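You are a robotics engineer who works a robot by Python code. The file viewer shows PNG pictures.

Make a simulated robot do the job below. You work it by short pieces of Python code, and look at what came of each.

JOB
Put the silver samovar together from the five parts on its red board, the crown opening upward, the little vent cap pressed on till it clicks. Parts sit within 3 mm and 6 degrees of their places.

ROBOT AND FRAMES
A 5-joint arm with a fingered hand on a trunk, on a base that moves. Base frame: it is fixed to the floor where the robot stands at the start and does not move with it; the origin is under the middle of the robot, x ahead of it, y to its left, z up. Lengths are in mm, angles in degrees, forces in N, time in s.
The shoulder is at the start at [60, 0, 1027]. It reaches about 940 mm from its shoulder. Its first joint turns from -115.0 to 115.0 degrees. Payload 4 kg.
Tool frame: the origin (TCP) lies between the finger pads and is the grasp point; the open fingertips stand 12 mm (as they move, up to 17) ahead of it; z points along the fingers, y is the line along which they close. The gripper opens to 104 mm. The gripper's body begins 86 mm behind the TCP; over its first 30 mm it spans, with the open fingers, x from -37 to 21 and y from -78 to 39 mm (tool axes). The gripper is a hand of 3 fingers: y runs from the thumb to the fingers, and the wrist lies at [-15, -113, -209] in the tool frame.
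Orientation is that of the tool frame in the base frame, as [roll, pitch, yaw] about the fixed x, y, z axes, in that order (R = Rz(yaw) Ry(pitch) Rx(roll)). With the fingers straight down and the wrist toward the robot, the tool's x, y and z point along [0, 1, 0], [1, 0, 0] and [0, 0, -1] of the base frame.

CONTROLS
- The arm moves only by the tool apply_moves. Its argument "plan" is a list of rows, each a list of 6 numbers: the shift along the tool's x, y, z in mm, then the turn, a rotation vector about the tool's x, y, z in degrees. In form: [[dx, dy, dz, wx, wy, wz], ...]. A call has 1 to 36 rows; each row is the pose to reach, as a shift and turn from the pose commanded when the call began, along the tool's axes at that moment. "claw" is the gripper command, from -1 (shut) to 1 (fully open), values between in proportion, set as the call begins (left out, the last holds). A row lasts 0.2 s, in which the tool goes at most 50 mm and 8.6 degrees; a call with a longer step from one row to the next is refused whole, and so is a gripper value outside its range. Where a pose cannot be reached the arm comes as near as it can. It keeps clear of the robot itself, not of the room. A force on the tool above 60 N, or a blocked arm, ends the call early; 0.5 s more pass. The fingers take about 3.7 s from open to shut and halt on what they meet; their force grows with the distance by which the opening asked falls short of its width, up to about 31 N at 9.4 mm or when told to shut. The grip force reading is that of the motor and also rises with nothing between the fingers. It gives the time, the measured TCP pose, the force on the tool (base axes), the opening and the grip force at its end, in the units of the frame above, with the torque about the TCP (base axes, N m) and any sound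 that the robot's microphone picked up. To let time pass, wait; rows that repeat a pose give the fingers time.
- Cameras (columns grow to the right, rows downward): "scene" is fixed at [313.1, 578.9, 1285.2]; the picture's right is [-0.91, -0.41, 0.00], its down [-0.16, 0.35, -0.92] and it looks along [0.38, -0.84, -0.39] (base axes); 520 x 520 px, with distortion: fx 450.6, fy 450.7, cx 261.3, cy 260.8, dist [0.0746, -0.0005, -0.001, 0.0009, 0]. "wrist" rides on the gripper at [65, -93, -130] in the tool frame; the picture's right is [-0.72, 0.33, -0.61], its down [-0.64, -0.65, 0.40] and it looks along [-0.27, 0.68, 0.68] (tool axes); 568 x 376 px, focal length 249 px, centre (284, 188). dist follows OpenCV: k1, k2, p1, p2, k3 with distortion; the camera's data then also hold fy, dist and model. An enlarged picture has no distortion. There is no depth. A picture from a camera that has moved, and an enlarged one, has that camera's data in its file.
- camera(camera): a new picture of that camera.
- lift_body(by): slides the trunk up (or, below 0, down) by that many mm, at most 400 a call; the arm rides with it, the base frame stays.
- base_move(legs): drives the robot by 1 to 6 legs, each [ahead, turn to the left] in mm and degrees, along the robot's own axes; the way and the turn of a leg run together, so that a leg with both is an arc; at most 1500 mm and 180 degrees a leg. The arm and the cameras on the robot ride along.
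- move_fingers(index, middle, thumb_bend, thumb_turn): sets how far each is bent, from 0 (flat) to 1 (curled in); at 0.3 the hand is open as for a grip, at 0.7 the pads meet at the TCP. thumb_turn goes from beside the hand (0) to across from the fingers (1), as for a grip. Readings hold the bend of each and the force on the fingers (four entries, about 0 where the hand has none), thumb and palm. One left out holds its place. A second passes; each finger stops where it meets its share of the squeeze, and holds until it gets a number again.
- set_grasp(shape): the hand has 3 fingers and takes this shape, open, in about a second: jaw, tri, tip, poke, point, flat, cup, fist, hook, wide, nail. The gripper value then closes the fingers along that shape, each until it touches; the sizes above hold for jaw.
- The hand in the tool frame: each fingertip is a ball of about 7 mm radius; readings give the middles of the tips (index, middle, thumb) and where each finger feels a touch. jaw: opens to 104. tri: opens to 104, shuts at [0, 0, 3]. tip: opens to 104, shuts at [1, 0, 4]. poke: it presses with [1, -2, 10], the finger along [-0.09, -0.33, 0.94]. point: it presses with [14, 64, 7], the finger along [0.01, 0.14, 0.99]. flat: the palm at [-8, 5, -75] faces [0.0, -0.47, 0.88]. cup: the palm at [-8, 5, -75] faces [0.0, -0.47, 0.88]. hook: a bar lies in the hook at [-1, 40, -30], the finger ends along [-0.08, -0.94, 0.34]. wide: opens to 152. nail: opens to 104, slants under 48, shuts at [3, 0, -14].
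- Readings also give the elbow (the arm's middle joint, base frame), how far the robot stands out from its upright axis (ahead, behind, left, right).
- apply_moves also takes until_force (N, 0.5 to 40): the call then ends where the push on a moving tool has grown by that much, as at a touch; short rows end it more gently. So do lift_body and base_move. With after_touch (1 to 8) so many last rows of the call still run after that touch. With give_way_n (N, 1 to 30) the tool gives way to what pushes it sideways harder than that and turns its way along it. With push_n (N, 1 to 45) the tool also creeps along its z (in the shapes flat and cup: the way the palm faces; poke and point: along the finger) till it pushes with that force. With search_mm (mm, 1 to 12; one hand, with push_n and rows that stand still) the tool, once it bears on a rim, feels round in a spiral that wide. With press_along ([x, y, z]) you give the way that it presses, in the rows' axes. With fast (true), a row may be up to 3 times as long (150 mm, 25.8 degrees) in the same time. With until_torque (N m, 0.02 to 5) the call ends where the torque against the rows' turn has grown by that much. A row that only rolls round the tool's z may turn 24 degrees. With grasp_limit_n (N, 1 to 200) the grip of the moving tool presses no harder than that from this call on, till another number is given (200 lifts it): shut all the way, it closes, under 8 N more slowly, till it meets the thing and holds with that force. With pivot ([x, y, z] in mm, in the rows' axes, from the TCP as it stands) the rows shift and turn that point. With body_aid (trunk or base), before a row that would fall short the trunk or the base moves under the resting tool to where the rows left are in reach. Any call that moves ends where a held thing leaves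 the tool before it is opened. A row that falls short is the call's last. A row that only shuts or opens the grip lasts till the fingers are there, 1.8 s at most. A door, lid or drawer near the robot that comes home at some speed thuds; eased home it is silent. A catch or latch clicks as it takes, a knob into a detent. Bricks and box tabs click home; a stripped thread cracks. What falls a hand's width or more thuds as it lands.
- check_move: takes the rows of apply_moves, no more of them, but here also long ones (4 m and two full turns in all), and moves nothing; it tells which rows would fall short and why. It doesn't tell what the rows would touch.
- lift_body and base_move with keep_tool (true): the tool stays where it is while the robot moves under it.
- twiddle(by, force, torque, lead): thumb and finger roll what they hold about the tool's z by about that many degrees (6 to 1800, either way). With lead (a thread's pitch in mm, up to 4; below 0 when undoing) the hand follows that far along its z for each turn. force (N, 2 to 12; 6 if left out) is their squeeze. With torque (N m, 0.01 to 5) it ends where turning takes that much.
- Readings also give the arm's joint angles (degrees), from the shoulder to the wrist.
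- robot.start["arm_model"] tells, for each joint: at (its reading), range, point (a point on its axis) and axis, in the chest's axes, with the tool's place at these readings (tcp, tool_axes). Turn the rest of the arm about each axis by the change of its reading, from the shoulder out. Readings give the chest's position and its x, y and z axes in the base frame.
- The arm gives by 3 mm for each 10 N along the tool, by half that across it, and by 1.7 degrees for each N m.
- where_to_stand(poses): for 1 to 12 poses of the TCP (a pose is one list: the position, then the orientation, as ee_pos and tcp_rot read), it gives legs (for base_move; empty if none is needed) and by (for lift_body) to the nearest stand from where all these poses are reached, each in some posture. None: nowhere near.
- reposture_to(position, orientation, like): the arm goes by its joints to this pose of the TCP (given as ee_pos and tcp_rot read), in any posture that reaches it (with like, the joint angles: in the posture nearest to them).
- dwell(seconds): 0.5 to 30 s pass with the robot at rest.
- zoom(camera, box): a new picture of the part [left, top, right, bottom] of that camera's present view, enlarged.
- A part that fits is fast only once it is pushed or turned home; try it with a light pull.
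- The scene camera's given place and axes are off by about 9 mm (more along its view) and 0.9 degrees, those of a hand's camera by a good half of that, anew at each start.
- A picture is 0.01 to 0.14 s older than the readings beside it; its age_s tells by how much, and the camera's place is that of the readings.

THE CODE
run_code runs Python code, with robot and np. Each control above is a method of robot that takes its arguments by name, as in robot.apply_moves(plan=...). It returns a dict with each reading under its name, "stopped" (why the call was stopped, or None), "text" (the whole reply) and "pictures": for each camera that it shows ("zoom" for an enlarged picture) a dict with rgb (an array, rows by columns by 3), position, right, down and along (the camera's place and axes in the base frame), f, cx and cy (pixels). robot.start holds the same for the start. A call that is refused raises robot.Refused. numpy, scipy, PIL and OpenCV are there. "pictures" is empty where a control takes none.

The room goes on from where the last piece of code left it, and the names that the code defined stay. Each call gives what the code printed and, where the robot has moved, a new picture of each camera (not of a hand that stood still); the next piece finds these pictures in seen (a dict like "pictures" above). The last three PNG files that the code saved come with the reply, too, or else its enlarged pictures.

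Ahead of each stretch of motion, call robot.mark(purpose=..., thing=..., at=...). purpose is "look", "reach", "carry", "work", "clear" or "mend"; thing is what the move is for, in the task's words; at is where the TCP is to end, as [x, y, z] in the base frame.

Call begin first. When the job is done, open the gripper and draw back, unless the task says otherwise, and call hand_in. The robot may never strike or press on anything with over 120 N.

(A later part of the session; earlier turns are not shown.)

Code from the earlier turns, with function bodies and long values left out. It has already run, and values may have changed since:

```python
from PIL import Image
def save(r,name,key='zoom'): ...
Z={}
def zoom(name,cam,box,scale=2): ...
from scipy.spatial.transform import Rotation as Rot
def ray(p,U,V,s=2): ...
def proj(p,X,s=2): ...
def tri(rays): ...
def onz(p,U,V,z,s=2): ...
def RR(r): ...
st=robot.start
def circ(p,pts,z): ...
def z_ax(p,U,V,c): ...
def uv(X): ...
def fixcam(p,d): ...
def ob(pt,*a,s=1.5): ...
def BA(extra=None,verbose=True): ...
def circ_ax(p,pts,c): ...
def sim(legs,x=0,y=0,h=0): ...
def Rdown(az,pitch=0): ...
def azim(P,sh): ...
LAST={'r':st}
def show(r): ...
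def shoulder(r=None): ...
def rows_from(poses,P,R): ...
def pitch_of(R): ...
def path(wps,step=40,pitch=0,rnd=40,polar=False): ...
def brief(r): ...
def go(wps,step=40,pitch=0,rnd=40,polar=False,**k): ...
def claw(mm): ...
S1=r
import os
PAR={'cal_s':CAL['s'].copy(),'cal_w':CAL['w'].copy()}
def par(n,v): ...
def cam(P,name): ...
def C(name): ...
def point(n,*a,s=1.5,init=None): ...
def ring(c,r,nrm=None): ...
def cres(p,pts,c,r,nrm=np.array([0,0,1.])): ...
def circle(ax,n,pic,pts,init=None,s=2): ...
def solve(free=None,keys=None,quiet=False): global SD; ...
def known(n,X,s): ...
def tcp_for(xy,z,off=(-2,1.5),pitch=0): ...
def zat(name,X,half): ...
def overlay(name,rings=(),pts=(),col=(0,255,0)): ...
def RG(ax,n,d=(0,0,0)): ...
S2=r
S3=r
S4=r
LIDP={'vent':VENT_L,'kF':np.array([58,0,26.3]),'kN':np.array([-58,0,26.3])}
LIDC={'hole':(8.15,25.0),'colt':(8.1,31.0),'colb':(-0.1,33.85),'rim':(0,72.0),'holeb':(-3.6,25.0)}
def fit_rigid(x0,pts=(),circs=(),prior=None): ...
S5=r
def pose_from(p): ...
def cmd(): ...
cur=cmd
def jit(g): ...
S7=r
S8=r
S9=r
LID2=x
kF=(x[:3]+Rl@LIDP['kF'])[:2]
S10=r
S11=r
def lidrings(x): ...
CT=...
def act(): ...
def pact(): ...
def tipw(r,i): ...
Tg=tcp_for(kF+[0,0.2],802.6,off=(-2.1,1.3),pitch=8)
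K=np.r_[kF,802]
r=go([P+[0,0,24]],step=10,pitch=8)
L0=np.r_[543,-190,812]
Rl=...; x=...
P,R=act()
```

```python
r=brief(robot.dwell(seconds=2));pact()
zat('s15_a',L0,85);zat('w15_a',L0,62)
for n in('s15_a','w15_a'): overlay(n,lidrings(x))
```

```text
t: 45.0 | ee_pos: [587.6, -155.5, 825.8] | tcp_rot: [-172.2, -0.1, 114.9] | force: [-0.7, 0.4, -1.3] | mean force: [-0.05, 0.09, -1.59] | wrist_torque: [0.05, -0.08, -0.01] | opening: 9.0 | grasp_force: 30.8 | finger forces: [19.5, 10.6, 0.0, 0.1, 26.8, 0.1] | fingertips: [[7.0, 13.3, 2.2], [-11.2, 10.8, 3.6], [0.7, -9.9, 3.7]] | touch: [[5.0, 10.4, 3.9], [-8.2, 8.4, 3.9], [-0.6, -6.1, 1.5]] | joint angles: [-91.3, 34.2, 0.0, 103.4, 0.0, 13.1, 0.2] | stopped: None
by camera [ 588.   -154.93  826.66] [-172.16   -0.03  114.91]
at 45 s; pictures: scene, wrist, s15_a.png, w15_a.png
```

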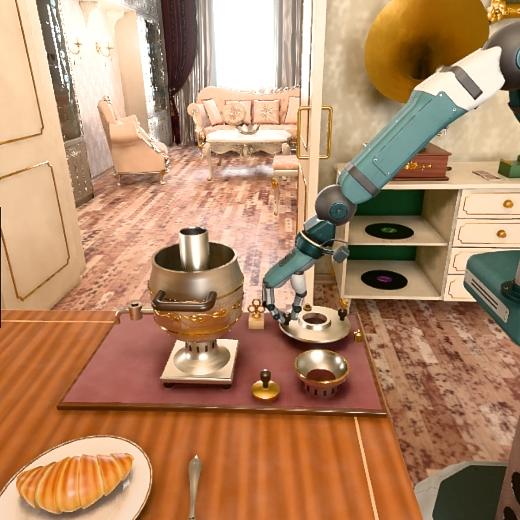

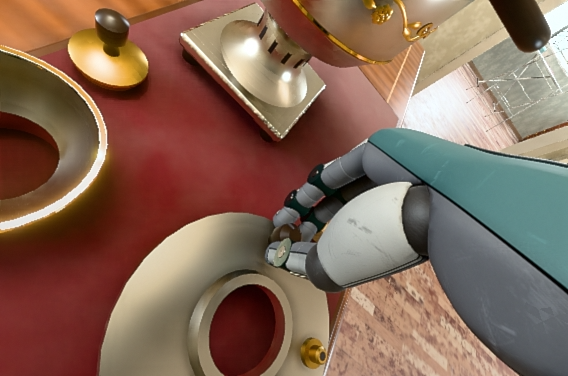

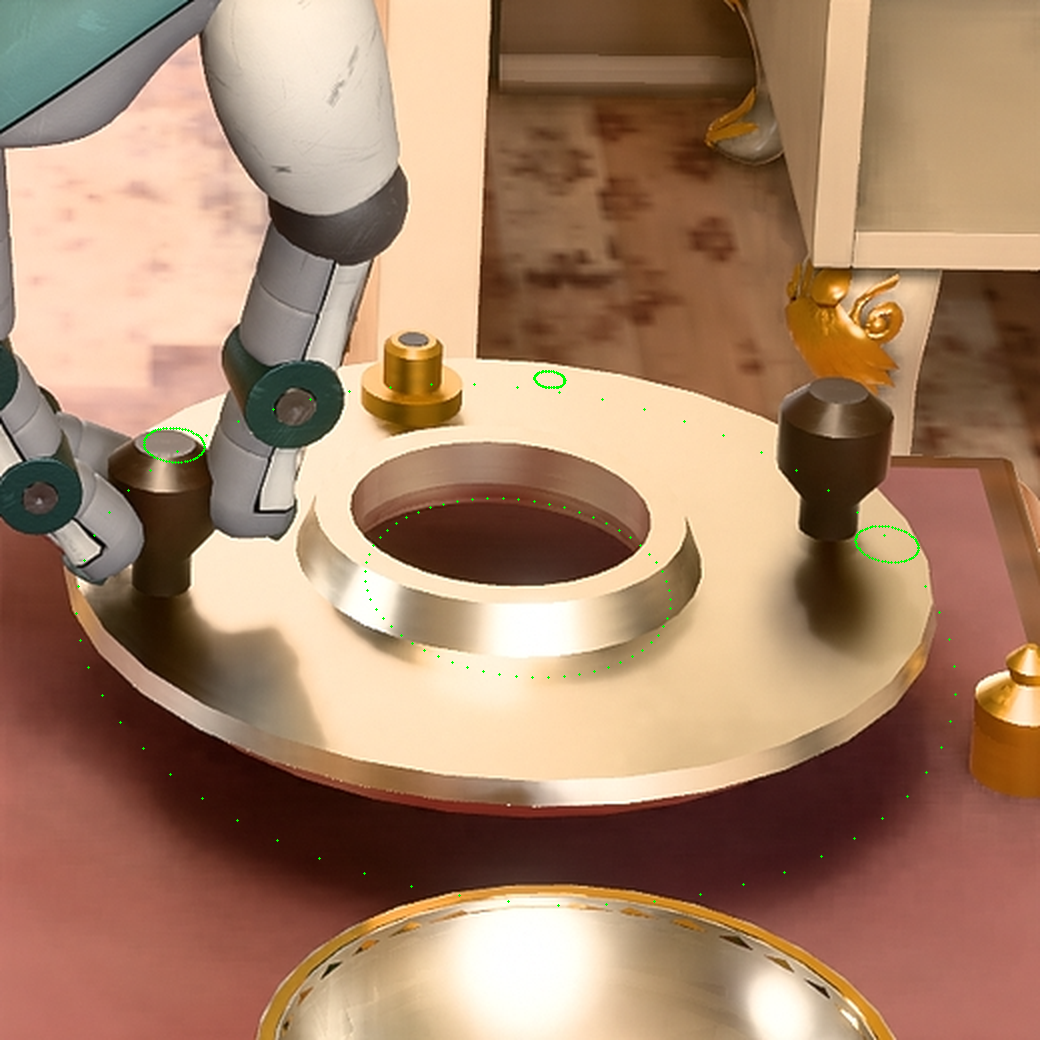

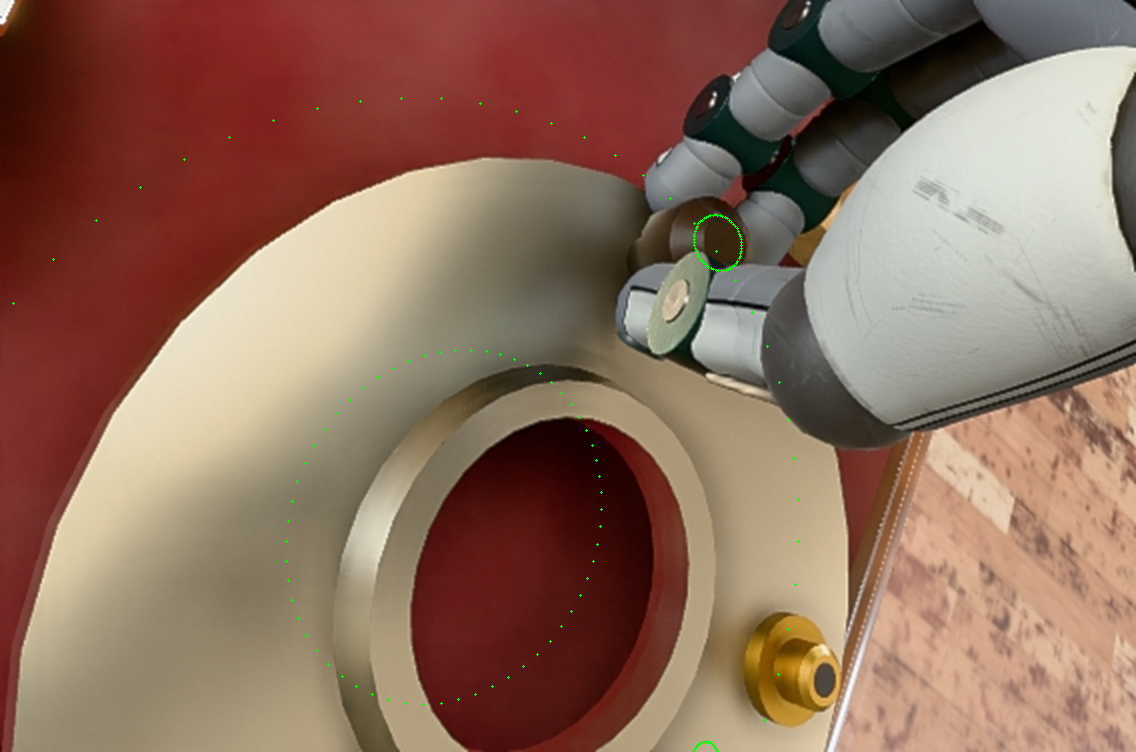

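```python
ims=[]
for i in range(4):
    r=robot.dwell(seconds=0.5);LAST['r']=r
    print(r['t'],r['opening'],r['grasp_force'],r['finger forces'],r['fingertips'],r['bend'])
    p=zat('s16_%d'%i,L0,85);ims.append(p['rgb']);os.remove('s16_%d.png'%i)
    p=zat('w16_%d'%i,L0,62);os.remove('w16_%d.png'%i)
Image.fromarray(np.vstack([np.hstack(ims[:2]),np.hstack(ims[2:])])).save('seq.png')
```

```text
45.5 9.0 31.4 [19.5, 10.7, 0.1, 0.1, 26.8, 0.1] [[7.0, 13.3, 2.2], [-11.2, 10.8, 3.6], [0.7, -9.9, 3.7]] [0.65, 0.68, 0.67, 1.0]
46.0 9.0 31.4 [19.6, 10.7, 0.0, 0.0, 26.8, 0.0] [[7.0, 13.3, 2.2], [-11.2, 10.8, 3.6], [0.7, -9.9, 3.7]] [0.65, 0.68, 0.67, 1.0]
46.5 9.0 31.0 [19.5, 10.8, 0.0, 0.0, 26.8, 0.0] [[7.0, 13.3, 2.2], [-11.2, 10.8, 3.6], [0.7, -9.9, 3.7]] [0.65, 0.68, 0.67, 1.0]
47.0 9.0 30.6 [19.6, 10.7, 0.1, 0.0, 26.7, 0.0] [[7.0, 13.3, 2.2], [-11.2, 10.8, 3.6], [0.7, -9.9, 3.7]] [0.65, 0.68, 0.67, 1.0]
at 47 s; pictures: scene, wrist, seq.png
```

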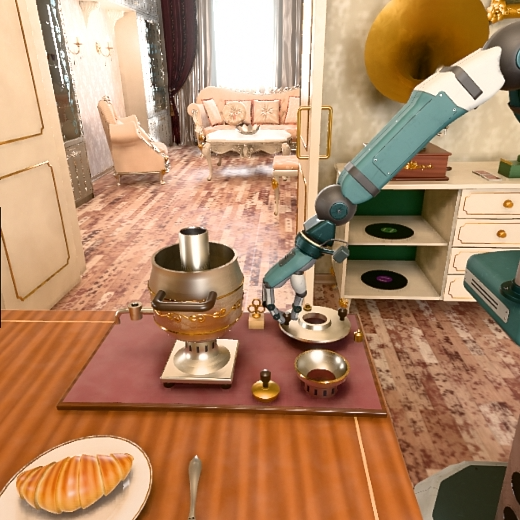

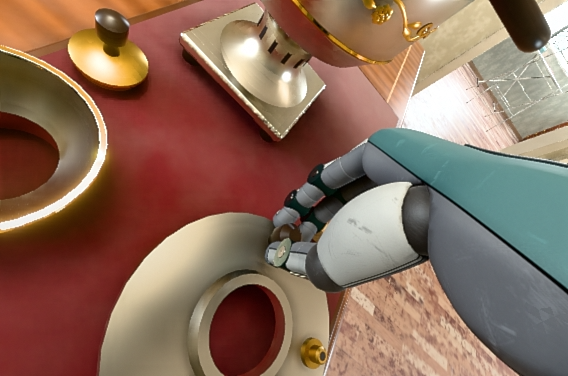

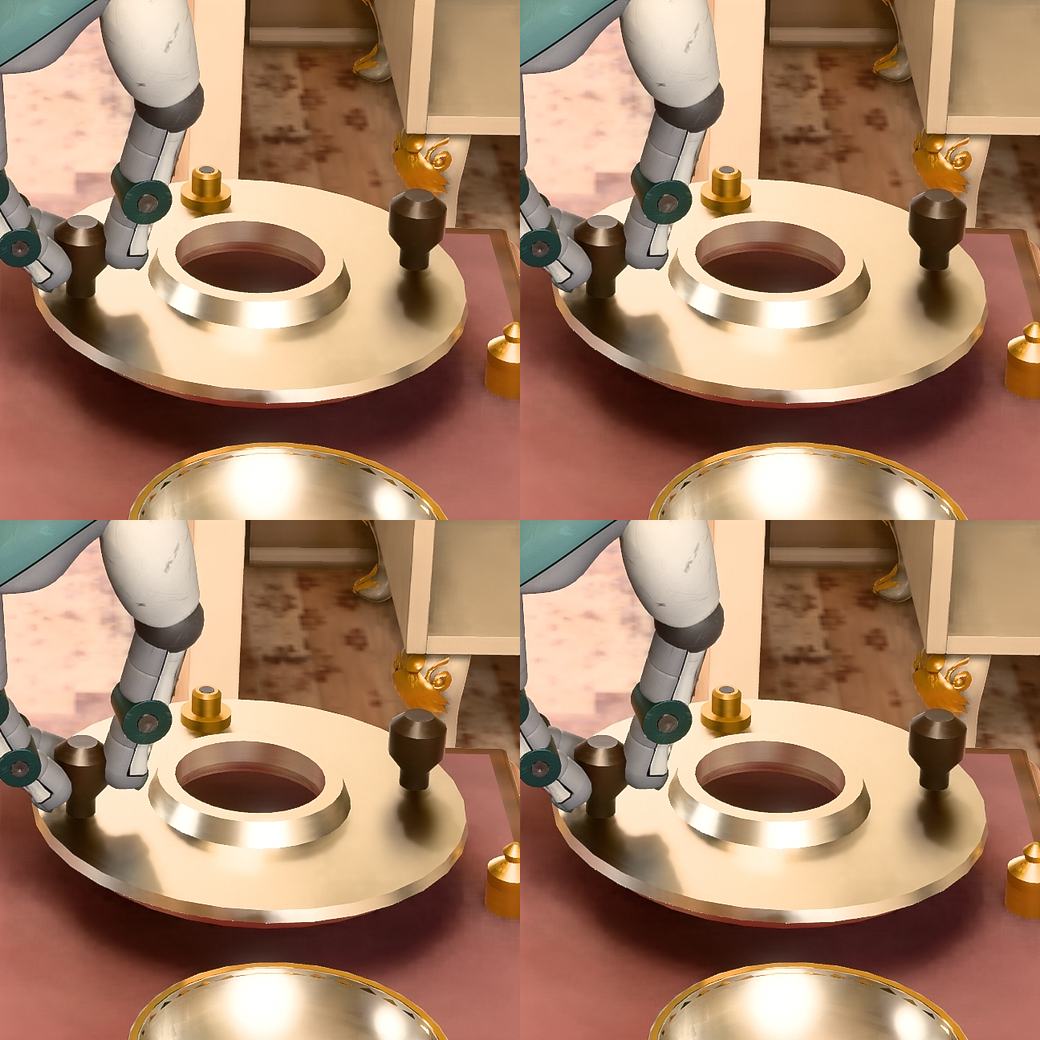

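```python
x,Rl=fit_rigid([543,-188,805,0,0,34],pts=[(LIDP['kN'],'s15_a',839,391),(LIDP['kF'],'s15_a',165,442),(LIDP['vent'],'s15_a',413,339),(LIDP['vent'],'w15_a',825,679)],
 circs=[(LIDC['hole'],'s15_a',[(351,505),(385,464),(490,441),(600,463),(651,520),(610,568),(510,585),(400,561)]),(LIDC['hole'],'w15_a',[(411,630),(432,530),(495,448),(575,417),(655,460),(689,560),(668,665),(615,735),(430,710)])])
P,R=act();LT=R.T@(x[:3]-P);LN=R.T@Rl[:,2];LRT=R.T@Rl
print('in tool',LT,'normal in level frame',np.degrees(Rdown(24.9).T@Rl[:,2]),'knob mid',R.T@(x[:3]+Rl@[58,0,17]-P))
def tcp_held(X,LT,pitch):
    P=np.array(X,float)
    for _ in range(6): P=np.array(X)-Rdown(azim(P,shoulder()),pitch)@LT
    return P
Tp=tcp_held(np.r_[PAR['body'],1000.7],LT,10);print(Tp)
robot.mark(purpose='carry',thing='samovar lid',at=[float(v) for v in Tp])
r=brief(robot.lift_body(by=150))
```

```text
fit [ 543.32 -186.76  805.69    1.61   -0.02   34.01] +- [0.14 0.21 0.2  0.22 0.23 0.24] rms 0.8736895009746556
in tool [-10.07 -50.57  28.12] normal in level frame [ -1.45  -0.7  -57.27] knob mid [-1.33  3.51  2.59]
[ 737.61   37.65 1019.61]
t: 49.4 | ee_pos: [588.9, -155.7, 975.0] | tcp_rot: [-172.2, -0.1, 114.9] | force: [0.2, 0.2, -1.0] | wrist_torque: [0.04, -0.07, 0.03] | opening: 9.0 | grasp_force: 30.9 | finger forces: [19.5, 10.7, 0.0, 0.0, 26.8, 0.0] | fingertips: [[7.0, 13.3, 2.2], [-11.2, 10.8, 3.6], [0.7, -9.9, 3.7]] | touch: [[5.5, 11.2, 3.7], [-6.7, 8.8, 3.0], [0.6, -4.9, 2.0]] | joint angles: [-91.3, 34.3, 0.0, 103.4, 0.0, 13.1, 0.2] | stopped: None
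at 49 s; pictures: scene, wrist
```

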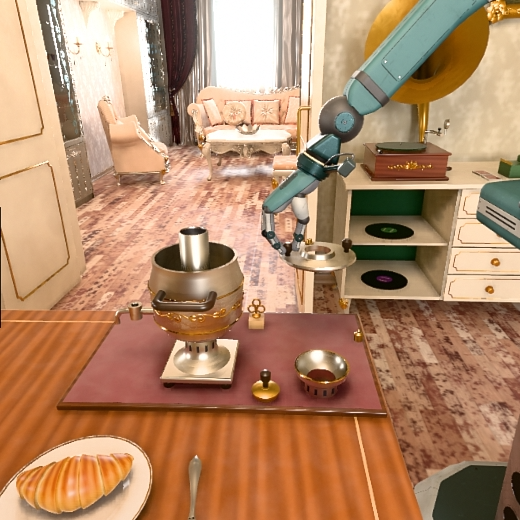

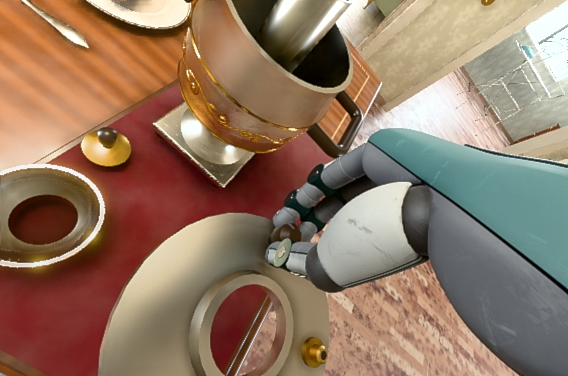

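```python
zoom('w17_body','wrist',[200,0,380,120]);zoom('w17_parts','wrist',[0,120,230,272])
Tp=tcp_held(np.r_[PAR['body'],1000.7],LT,8.6);print(Tp)
P,R=cur()
wps=[np.r_[P[:2]+[12,15],1088],np.r_[Tp[:2],1088],np.r_[Tp[:2],1073]]
pl=path(wps,step=24,pitch=8.6,rnd=60);print(len(pl),robot.check_move(plan=pl)['text'])
r=brief(robot.apply_moves(plan=pl));P,R=pact()
S18=r
X=np.r_[PAR['body'],1040]
zat('s18_a',X,85);zat('w18_a',X+[0,0,12],45)
def lidrings2(P,R):
    o=P+R@LT;Rm=R@LRT;n=Rm[:,2]
    return [(o+n*8.15,25,n),(o-n*3.6,25,n),(o,72,n),(o+Rm@LIDP['kF'],5,n),(o+Rm@LIDP['kN'],5,n),(o+Rm@LIDP['vent'],2.6,n)]
for n in('s18_a','w18_a'): overlay(n,lidrings2(P,R)+[RG('body','chim_i'),RG('body','rim_i')])
```

```text
[ 737.23   37.37 1020.94]
17 would fall short: row 15, 16, 17 (row 15: the arm is stretched; short by 24.0 mm and 1.0 degrees; no clear posture reaches the last pose from here; it does with the tool turned by [16.0, -25.0, 0.0] degrees about the base axes; with body_aid the robot looks for a place from which the rows are in reach)
fingertips at the last pose, as now bent (base frame): [[745.0, 51.0, 1068.0], [752.0, 34.0, 1068.0], [728.0, 33.0, 1071.0]]
t: 52.8 | ee_pos: [716.7, 9.7, 1087.3] | tcp_rot: [-171.4, -0.1, 122.1] | force: [-0.6, -0.7, -1.2] | wrist_torque: [0.09, -0.08, 0.01] | opening: 9.6 | grasp_force: 30.6 | finger forces: [27.4, 16.6, 0.1, 0.1, 27.7, 0.0] | fingertips: [[3.8, 14.1, 3.2], [-11.2, 10.8, 3.6], [0.3, -10.8, 2.9]] | touch: [[3.1, 11.0, 3.3], [-7.8, 9.8, 2.6], [-1.2, -5.6, 1.9]] | joint angles: [-98.5, 72.6, 0.0, 12.7, 0.0, 66.3, 0.2] | out of reach, approached as far as the arm can: row 14 (row 14: the arm is stretched; short by 3.0 mm and 0.0 degrees) | joints allow a turn about the tool's z of: [0.0, 0.0] | stopped: None
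by camera [ 716.89   10.05 1088.54] [-171.33   -0.07  122.15]
at 53 s; pictures: scene, wrist, w17_parts.png, s18_a.png, w18_a.png
```

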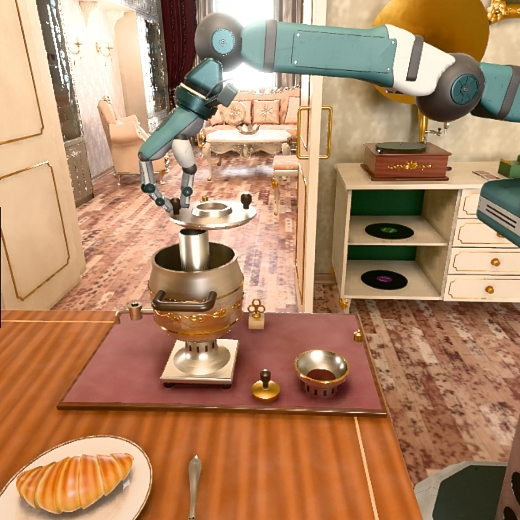

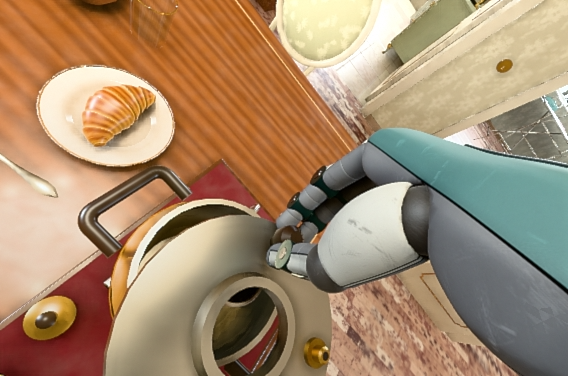

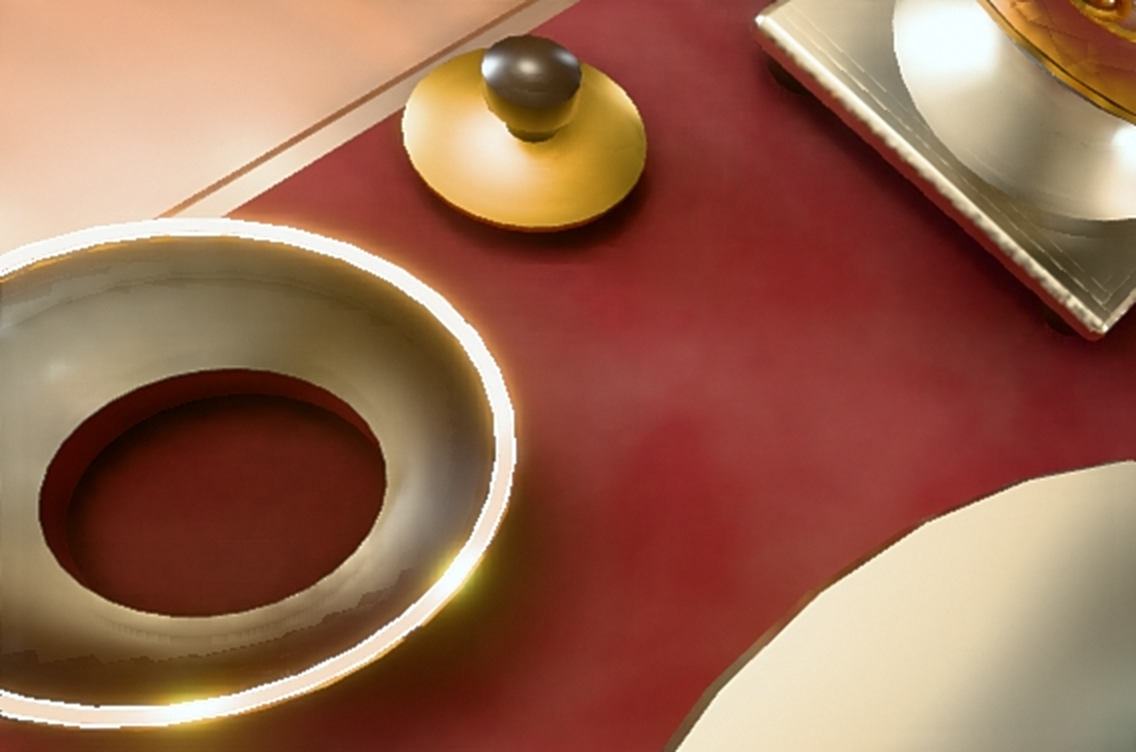

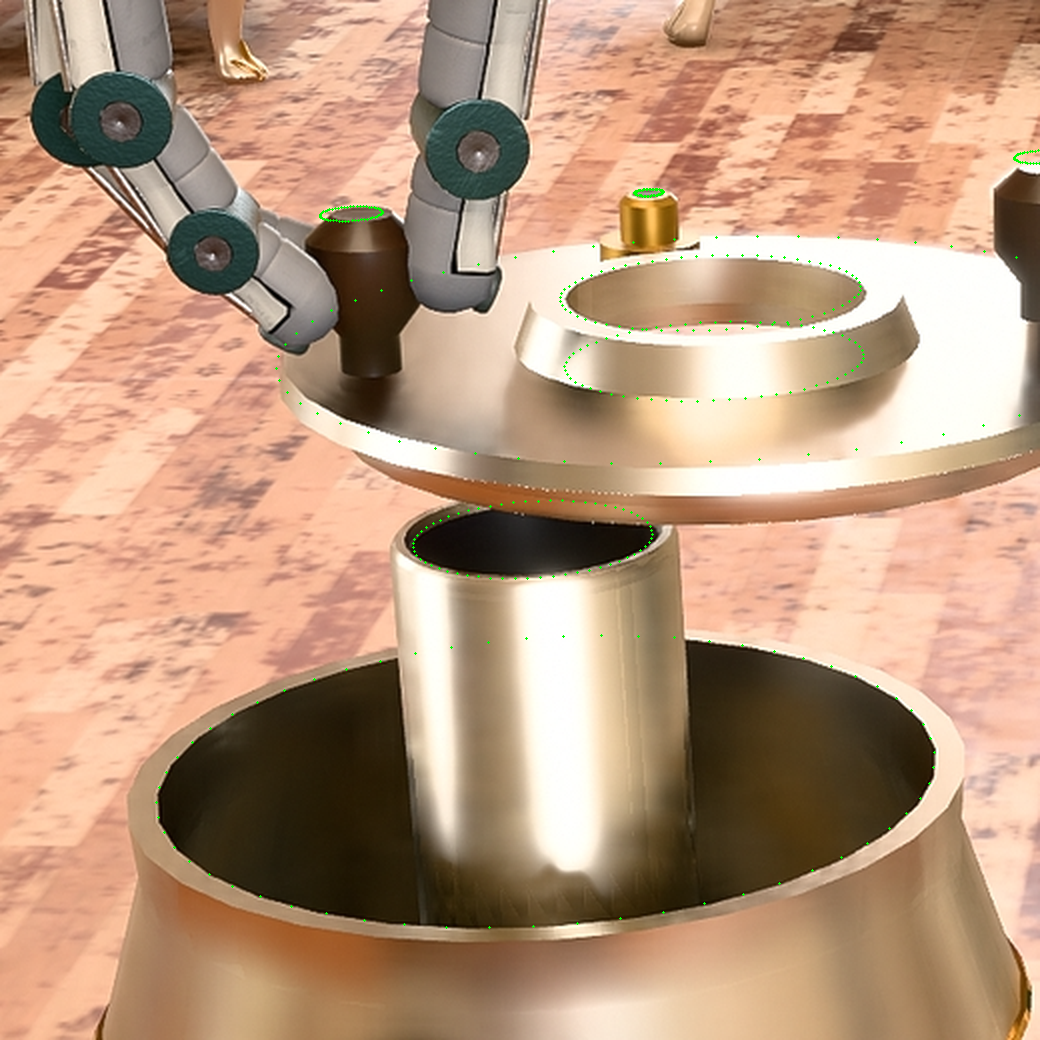

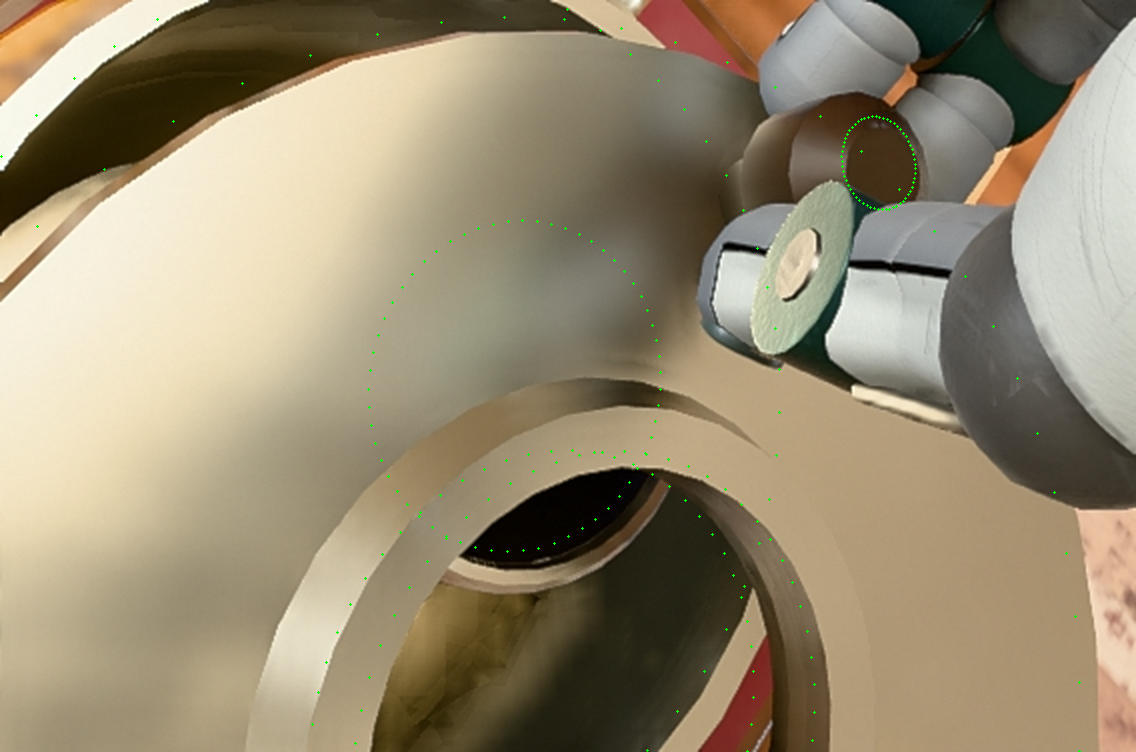

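```python
P,R=cur();print(P)
sh=shoulder();a=np.radians(34.0);T=np.r_[sh[:2]+761*np.array([np.cos(a),np.sin(a)]),1086]
pl=path([T],step=10,pitch=8.4);print(T,robot.check_move(plan=pl)['text'])
r=brief(robot.apply_moves(plan=pl))
if r['joint angles'][3]>20:
    r=show(robot.base_move(legs=[[0,40]],keep_tool=True))
pact()
```

```text
[ 715.57    9.33 1087.45]
[ 707.77   15.03 1086.  ] every row is in reach
fingertips at the last pose, as now bent (base frame): [[717.0, 26.0, 1081.0], [723.0, 11.0, 1081.0], [698.0, 9.0, 1085.0]]
t: 53.9 | ee_pos: [709.0, 16.0, 1086.0] | tcp_rot: [-171.7, 0.0, 122.9] | force: [-0.6, -0.1, -2.1] | wrist_torque: [0.06, -0.05, -0.02] | opening: 9.9 | grasp_force: 31.0 | finger forces: [27.5, 16.5, 0.0, 0.0, 27.6, 0.1] | fingertips: [[3.8, 14.1, 3.2], [-11.2, 10.8, 3.6], [0.3, -10.8, 2.9]] | touch: [[2.8, 11.2, 3.1], [-7.6, 9.3, 2.9], [-0.5, -6.2, 2.1]] | joint angles: [-99.1, 66.5, 0.0, 24.3, 0.0, 60.6, 0.1] | joints allow a turn about the tool's z of: [0.0, 0.0] | stopped: None
t: 60.2
ee_pos: [715.1, 5.6, 1087.4]
tcp_rot: [-171.7, 0.3, 121.9]
force: [0.6, -0.5, -0.7]
wrist_torque: [0.1, -0.04, -0.01]
opening: 9.9
grasp_force: 30.5
shape: jaw
bend: [0.66, 0.68, 0.68, 1.0]
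finger forces: [27.2, 15.9, 0.0, 0.1, 27.4, 0.0]
fingertips: [[3.8, 14.1, 3.2], [-11.2, 10.8, 3.6], [0.3, -10.8, 2.9]]
touch: [[3.2, 10.4, 3.4], [-8.3, 9.1, 3.1], [-1.0, -5.7, 1.6]]
joint angles: [-58.6, 51.1, 0.0, 53.2, 0.0, 47.1, -0.6]
elbow: [350.1, -235.3, 1360.7]
trunk travel left (down, up): [-690.0, 300.0]
robot x, y, heading: [52.4, -353.7, -27.0]
stands out: [471.0, 286.0, 678.0, 326.0]
chest position: [51.8, -356.7, 1177.0]
chest axes: [[0.89, -0.456, -0.0001], [0.456, 0.89, -0.0005], [0.0003, 0.0004, 1.0]]
by camera [ 714.14    7.19 1085.54] [-171.64    0.29  121.89]
at 60 s; pictures: scene, wrist
```

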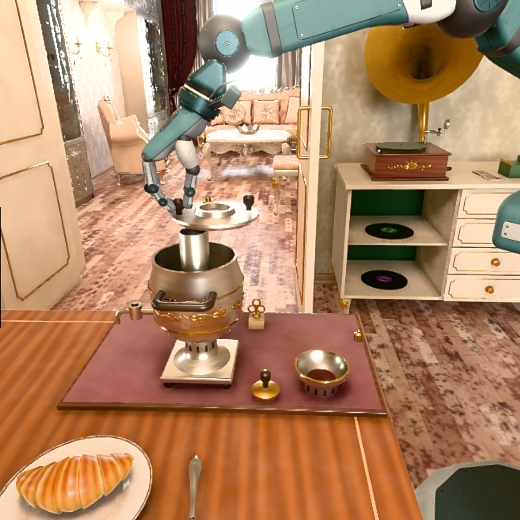

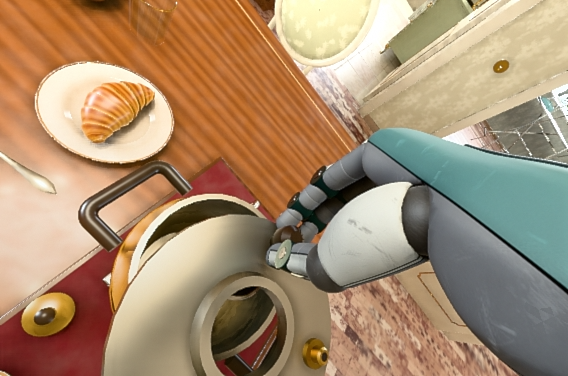

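```python
Tp=tcp_held(np.r_[PAR['body']+[-1,-0.7],1000.7],LT,8.4);print(Tp)
P,R=cur()
pl=path([np.r_[Tp[:2],1085],np.r_[Tp[:2],1070]],step=14,pitch=8.4,rnd=12);c=robot.check_move(plan=pl)['text'];print(c)
if c.startswith('every'):
    r=brief(robot.apply_moves(plan=pl));P,R=pact()
    S19=r;A19=(P,R)
    X=np.r_[PAR['body'],1040]
    zat('s19_a',X,85);zat('w19_a',X+[0,0,12],42);zat('w19_b',X+[0,0,12],95)
    for n in('s19_a','w19_a','w19_b'): overlay(n,lidrings2(P,R)+[RG('body','chim_i'),RG('body','rim_i')])
```

```text
[ 736.57   36.21 1021.13]
every row is in reach
fingertips at the last pose, as now bent (base frame): [[746.0, 47.0, 1065.0], [751.0, 33.0, 1065.0], [727.0, 30.0, 1069.0]]
t: 61.9 | ee_pos: [737.0, 37.3, 1069.2] | tcp_rot: [-171.7, -0.1, 122.5] | force: [-0.2, 0.1, -1.8] | wrist_torque: [0.03, -0.06, 0.01] | opening: 9.9 | grasp_force: 30.8 | finger forces: [27.1, 16.0, 0.0, 0.0, 27.3, 0.0] | fingertips: [[3.8, 14.1, 3.2], [-11.2, 10.8, 3.6], [0.3, -10.8, 2.9]] | touch: [[1.7, 11.1, 3.1], [-8.0, 9.5, 3.1], [-1.7, -6.5, 2.5]] | joint angles: [-59.7, 63.3, 0.0, 33.0, 0.0, 55.0, 0.1] | joints allow a turn about the tool's z of: [0.0, 0.0] | stopped: None
by camera [ 736.21   38.06 1069.19] [-171.56   -0.11  122.45]
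at 62 s; pictures: scene, wrist, s19_a.png, w19_a.png, w19_b.png
```

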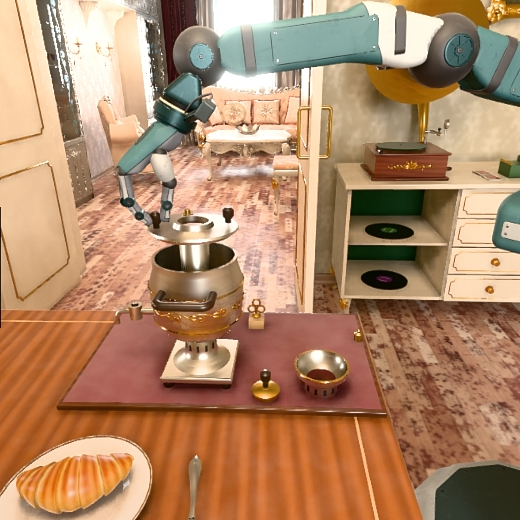

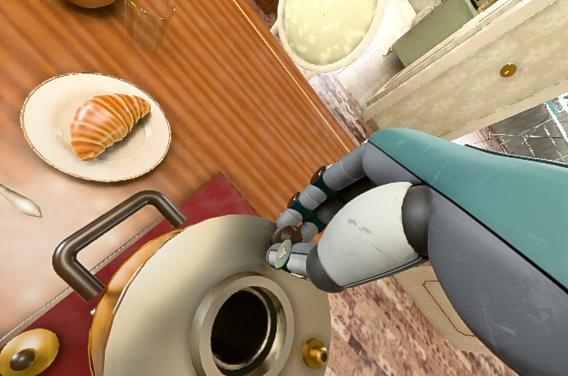

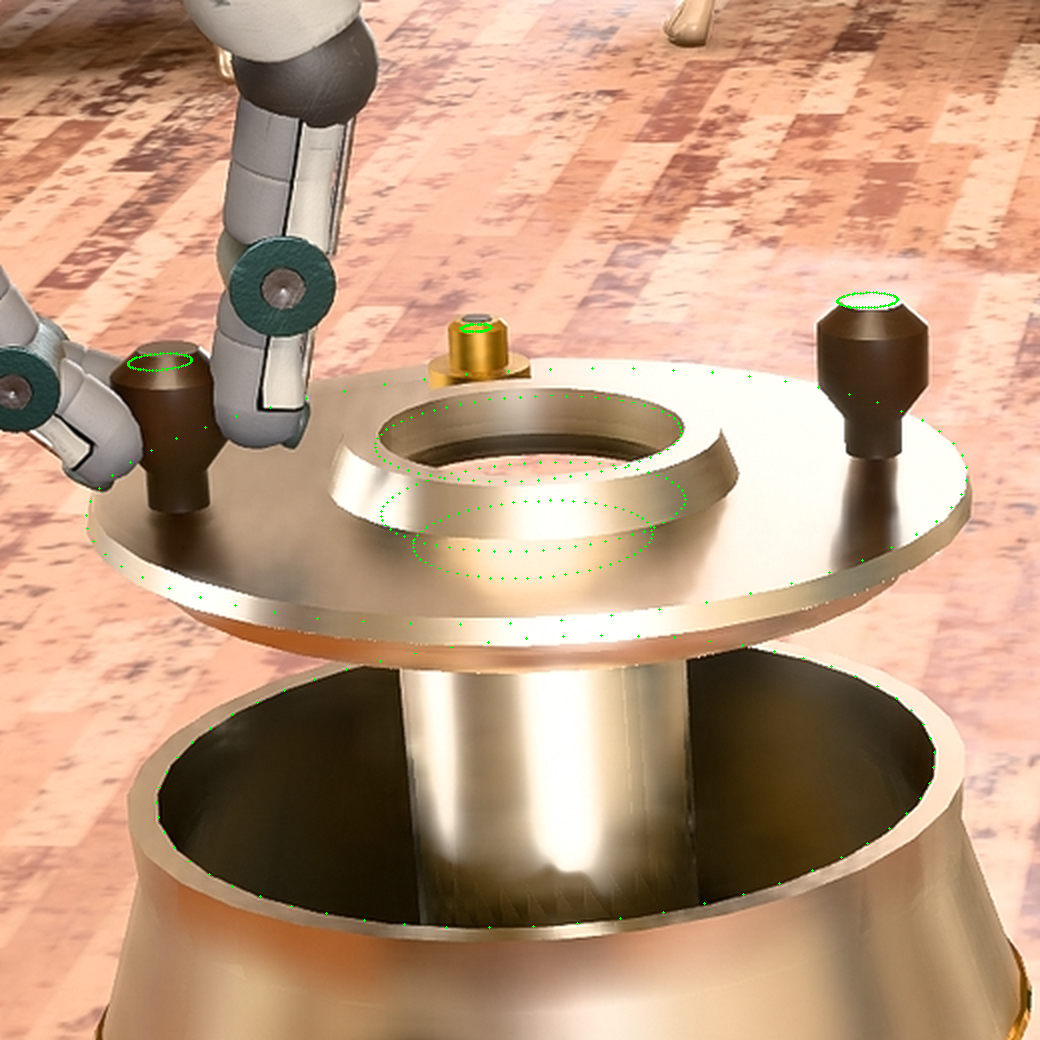

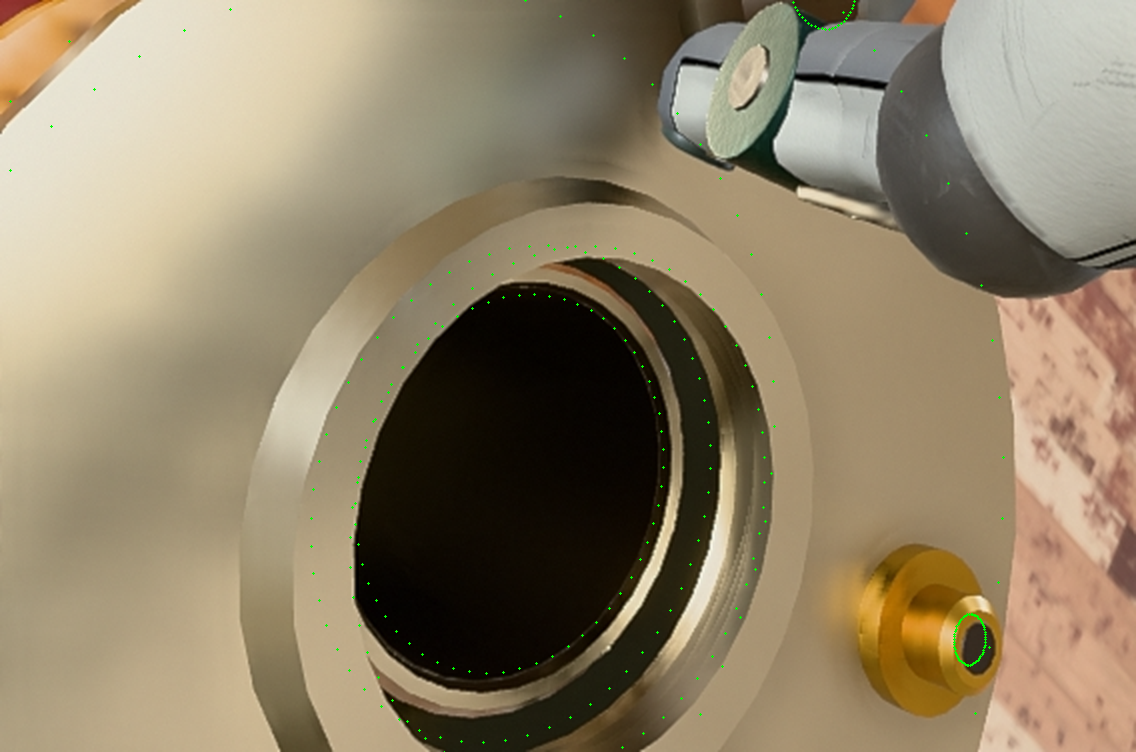

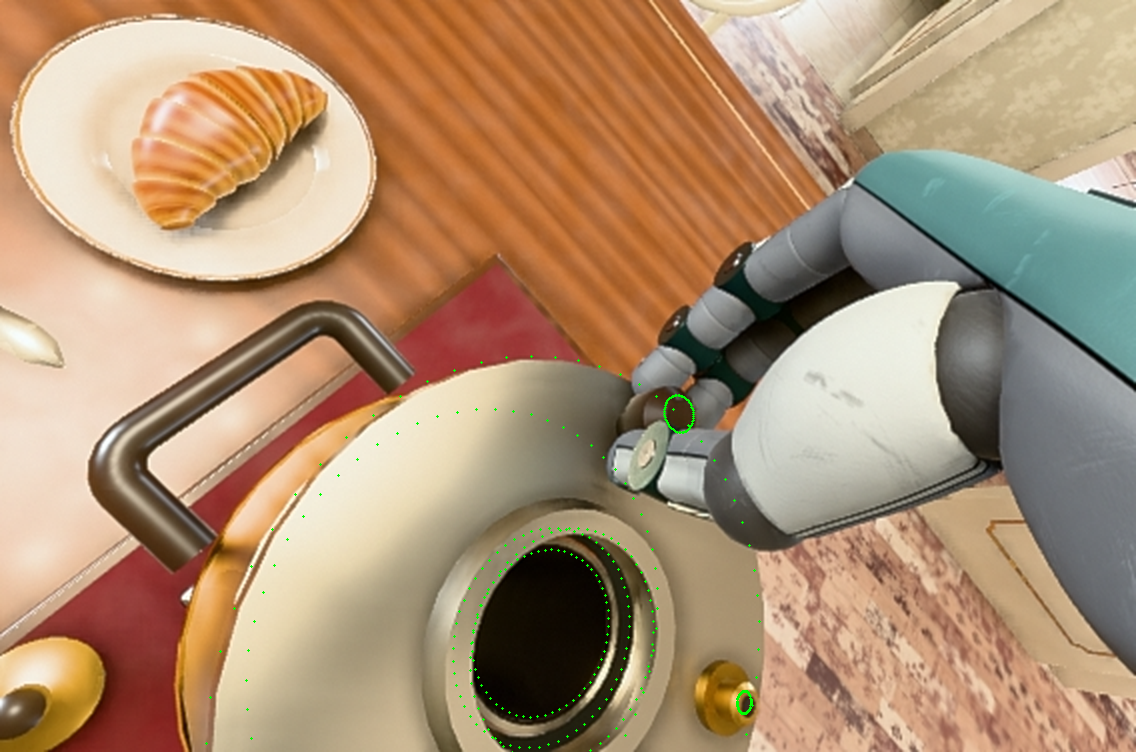

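```python
x,Rl=fit_rigid([696,0,1050,0,0,42],pts=[(LIDP['kN'],'s19_a',868,300),(LIDP['kF'],'s19_a',165,349),(LIDP['vent'],'s19_a',476,318),(LIDP['vent'],'w19_a',978,649)],
 circs=[(LIDC['hole'],'s19_a',[(378,438),(420,406),(530,387),(640,398),(684,426),(640,460),(530,473),(420,462)]),(LIDC['hole'],'w19_a',[(354,560),(375,440),(430,340),(500,283),(600,257),(700,298),(760,390),(773,490),(750,615),(700,700),(375,680)])])
xc,_=fit_rigid([697,-1,1038.7,0,0,0],circs=[((0,20.6),'w19_a',[(520,283),(590,298),(645,355),(671,450),(655,550),(610,632),(550,678),(480,691),(410,670),(368,628)]),((0,20.6),'s_body',[(348,172),(400,140),(490,128),(570,137),(602,160)])],prior=np.array([99,99,99,.01,.01,.01]))
print('hole bottom',x[:3]-3.6*Rl[:,2],'tilt',np.degrees(Rdown(32.5).T@Rl[:,2]))
print('chimney outer r',[np.linalg.norm(np.cross(np.r_[xc[:2]-o[:2],0],np.r_[d[:2]/np.linalg.norm(d[:2]),0])) for o,d in (ray(C('s18_a'),394,600),ray(C('s18_a'),682,590),ray(C('s18_a'),408,780),ray(C('s18_a'),688,700))])
print(cur()[0])
```

```text
fit [ 695.81   -0.35 1049.8     1.59   -0.4    41.94] +- [0.11 0.12 0.14 0.19 0.2  0.18] rms 0.9816430342518424
fit [ 697.42   -1.78 1038.1     0.     -0.      0.  ] +- [0.22 0.24 0.32 0.01 0.01 0.01] rms 2.4295602671940943
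hole bottom [ 695.84   -0.25 1046.2 ] tilt [ -1.12  -1.19 -57.27]
chimney outer r [np.float64(24.218342302953147), np.float64(23.67019411080554), np.float64(24.45822156634324), np.float64(23.593914101967243)]
[ 736.63   36.11 1070.1 ]
at 62 s; pictures: scene, wrist
```

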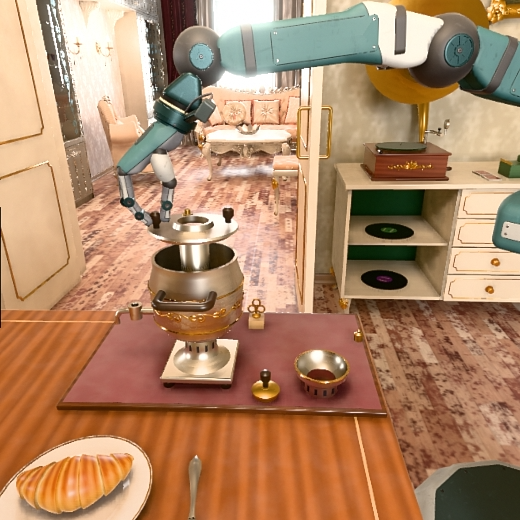

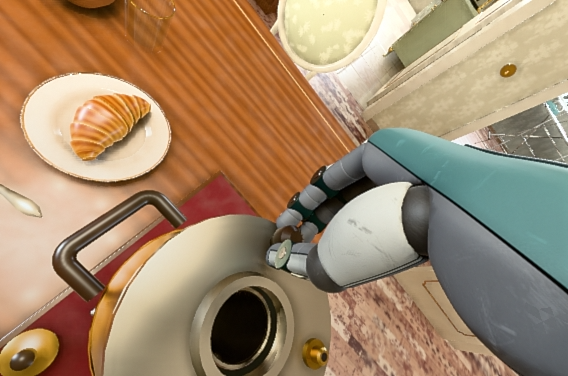

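```python
def line(pts,pitch,**k):
    P,R=cur();sh=shoulder()
    pl=rows_from([(np.array(p,float),Rdown(azim(p,sh),pitch)) for p in pts],P,R)
    return brief(robot.apply_moves(plan=pl,**k))
P,R=cur();Rz=Rdown(32.5)
xy=(P+Rz@[-1.0,0.8,0])[:2]
zs=[1069,1067,1065,1063,1061,1059,1056,1052,1047,1042,1037,1033,1030,1028,1026,1024.5,1023,1021.8,1020.8,1020,1019.3]
r=line([[*xy,z] for z in zs],9.3,until_force=3.5);P,R=pact()
S20=r
X=np.r_[PAR['body'],1015]
zat('s20_a',X,90);zat('w20_a',X,75);zat('s20_b',X+[28,24,15],40)
for n in('s20_a','w20_a'): overlay(n,lidrings(np.array([697.2,-1.5,1000.7,0,0,42])))
```

```text
t: 64.0 | ee_pos: [735.7, 36.7, 1060.6] | tcp_rot: [-170.7, -0.1, 122.2] | force: [0.7, 0.3, -0.6] | wrist_torque: [0.09, -0.05, 0.01] | opening: 8.6 | grasp_force: 30.5 | finger forces: [18.3, 7.7, 0.1, 0.0, 24.4, 0.0] | fingertips: [[9.3, 13.5, 3.5], [-12.5, 11.5, 5.1], [-1.5, -8.7, 1.7]] | touch: [[6.5, 10.1, 2.8], [-8.5, 8.8, 4.6], [-2.2, -4.1, 2.0]] | joint angles: [-59.6, 65.3, 0.0, 30.6, 0.0, 56.4, 0.2] | joints allow a turn about the tool's z of: [0.0, 0.0] | stopped in row 8: the force on the tool changed by as much as was asked; the commanded pose now lies on the row's line, as far along as the tool got | stopped: stopped in row 8: the force on the tool changed by as much as was asked; the commanded pose now lies on the row's line, as far along as the tool got
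by camera [ 736.93   36.99 1060.55] [-170.7     0.01  122.36]
at 64 s; pictures: scene, wrist, s20_b.png, s20_a.png, w20_a.png
```

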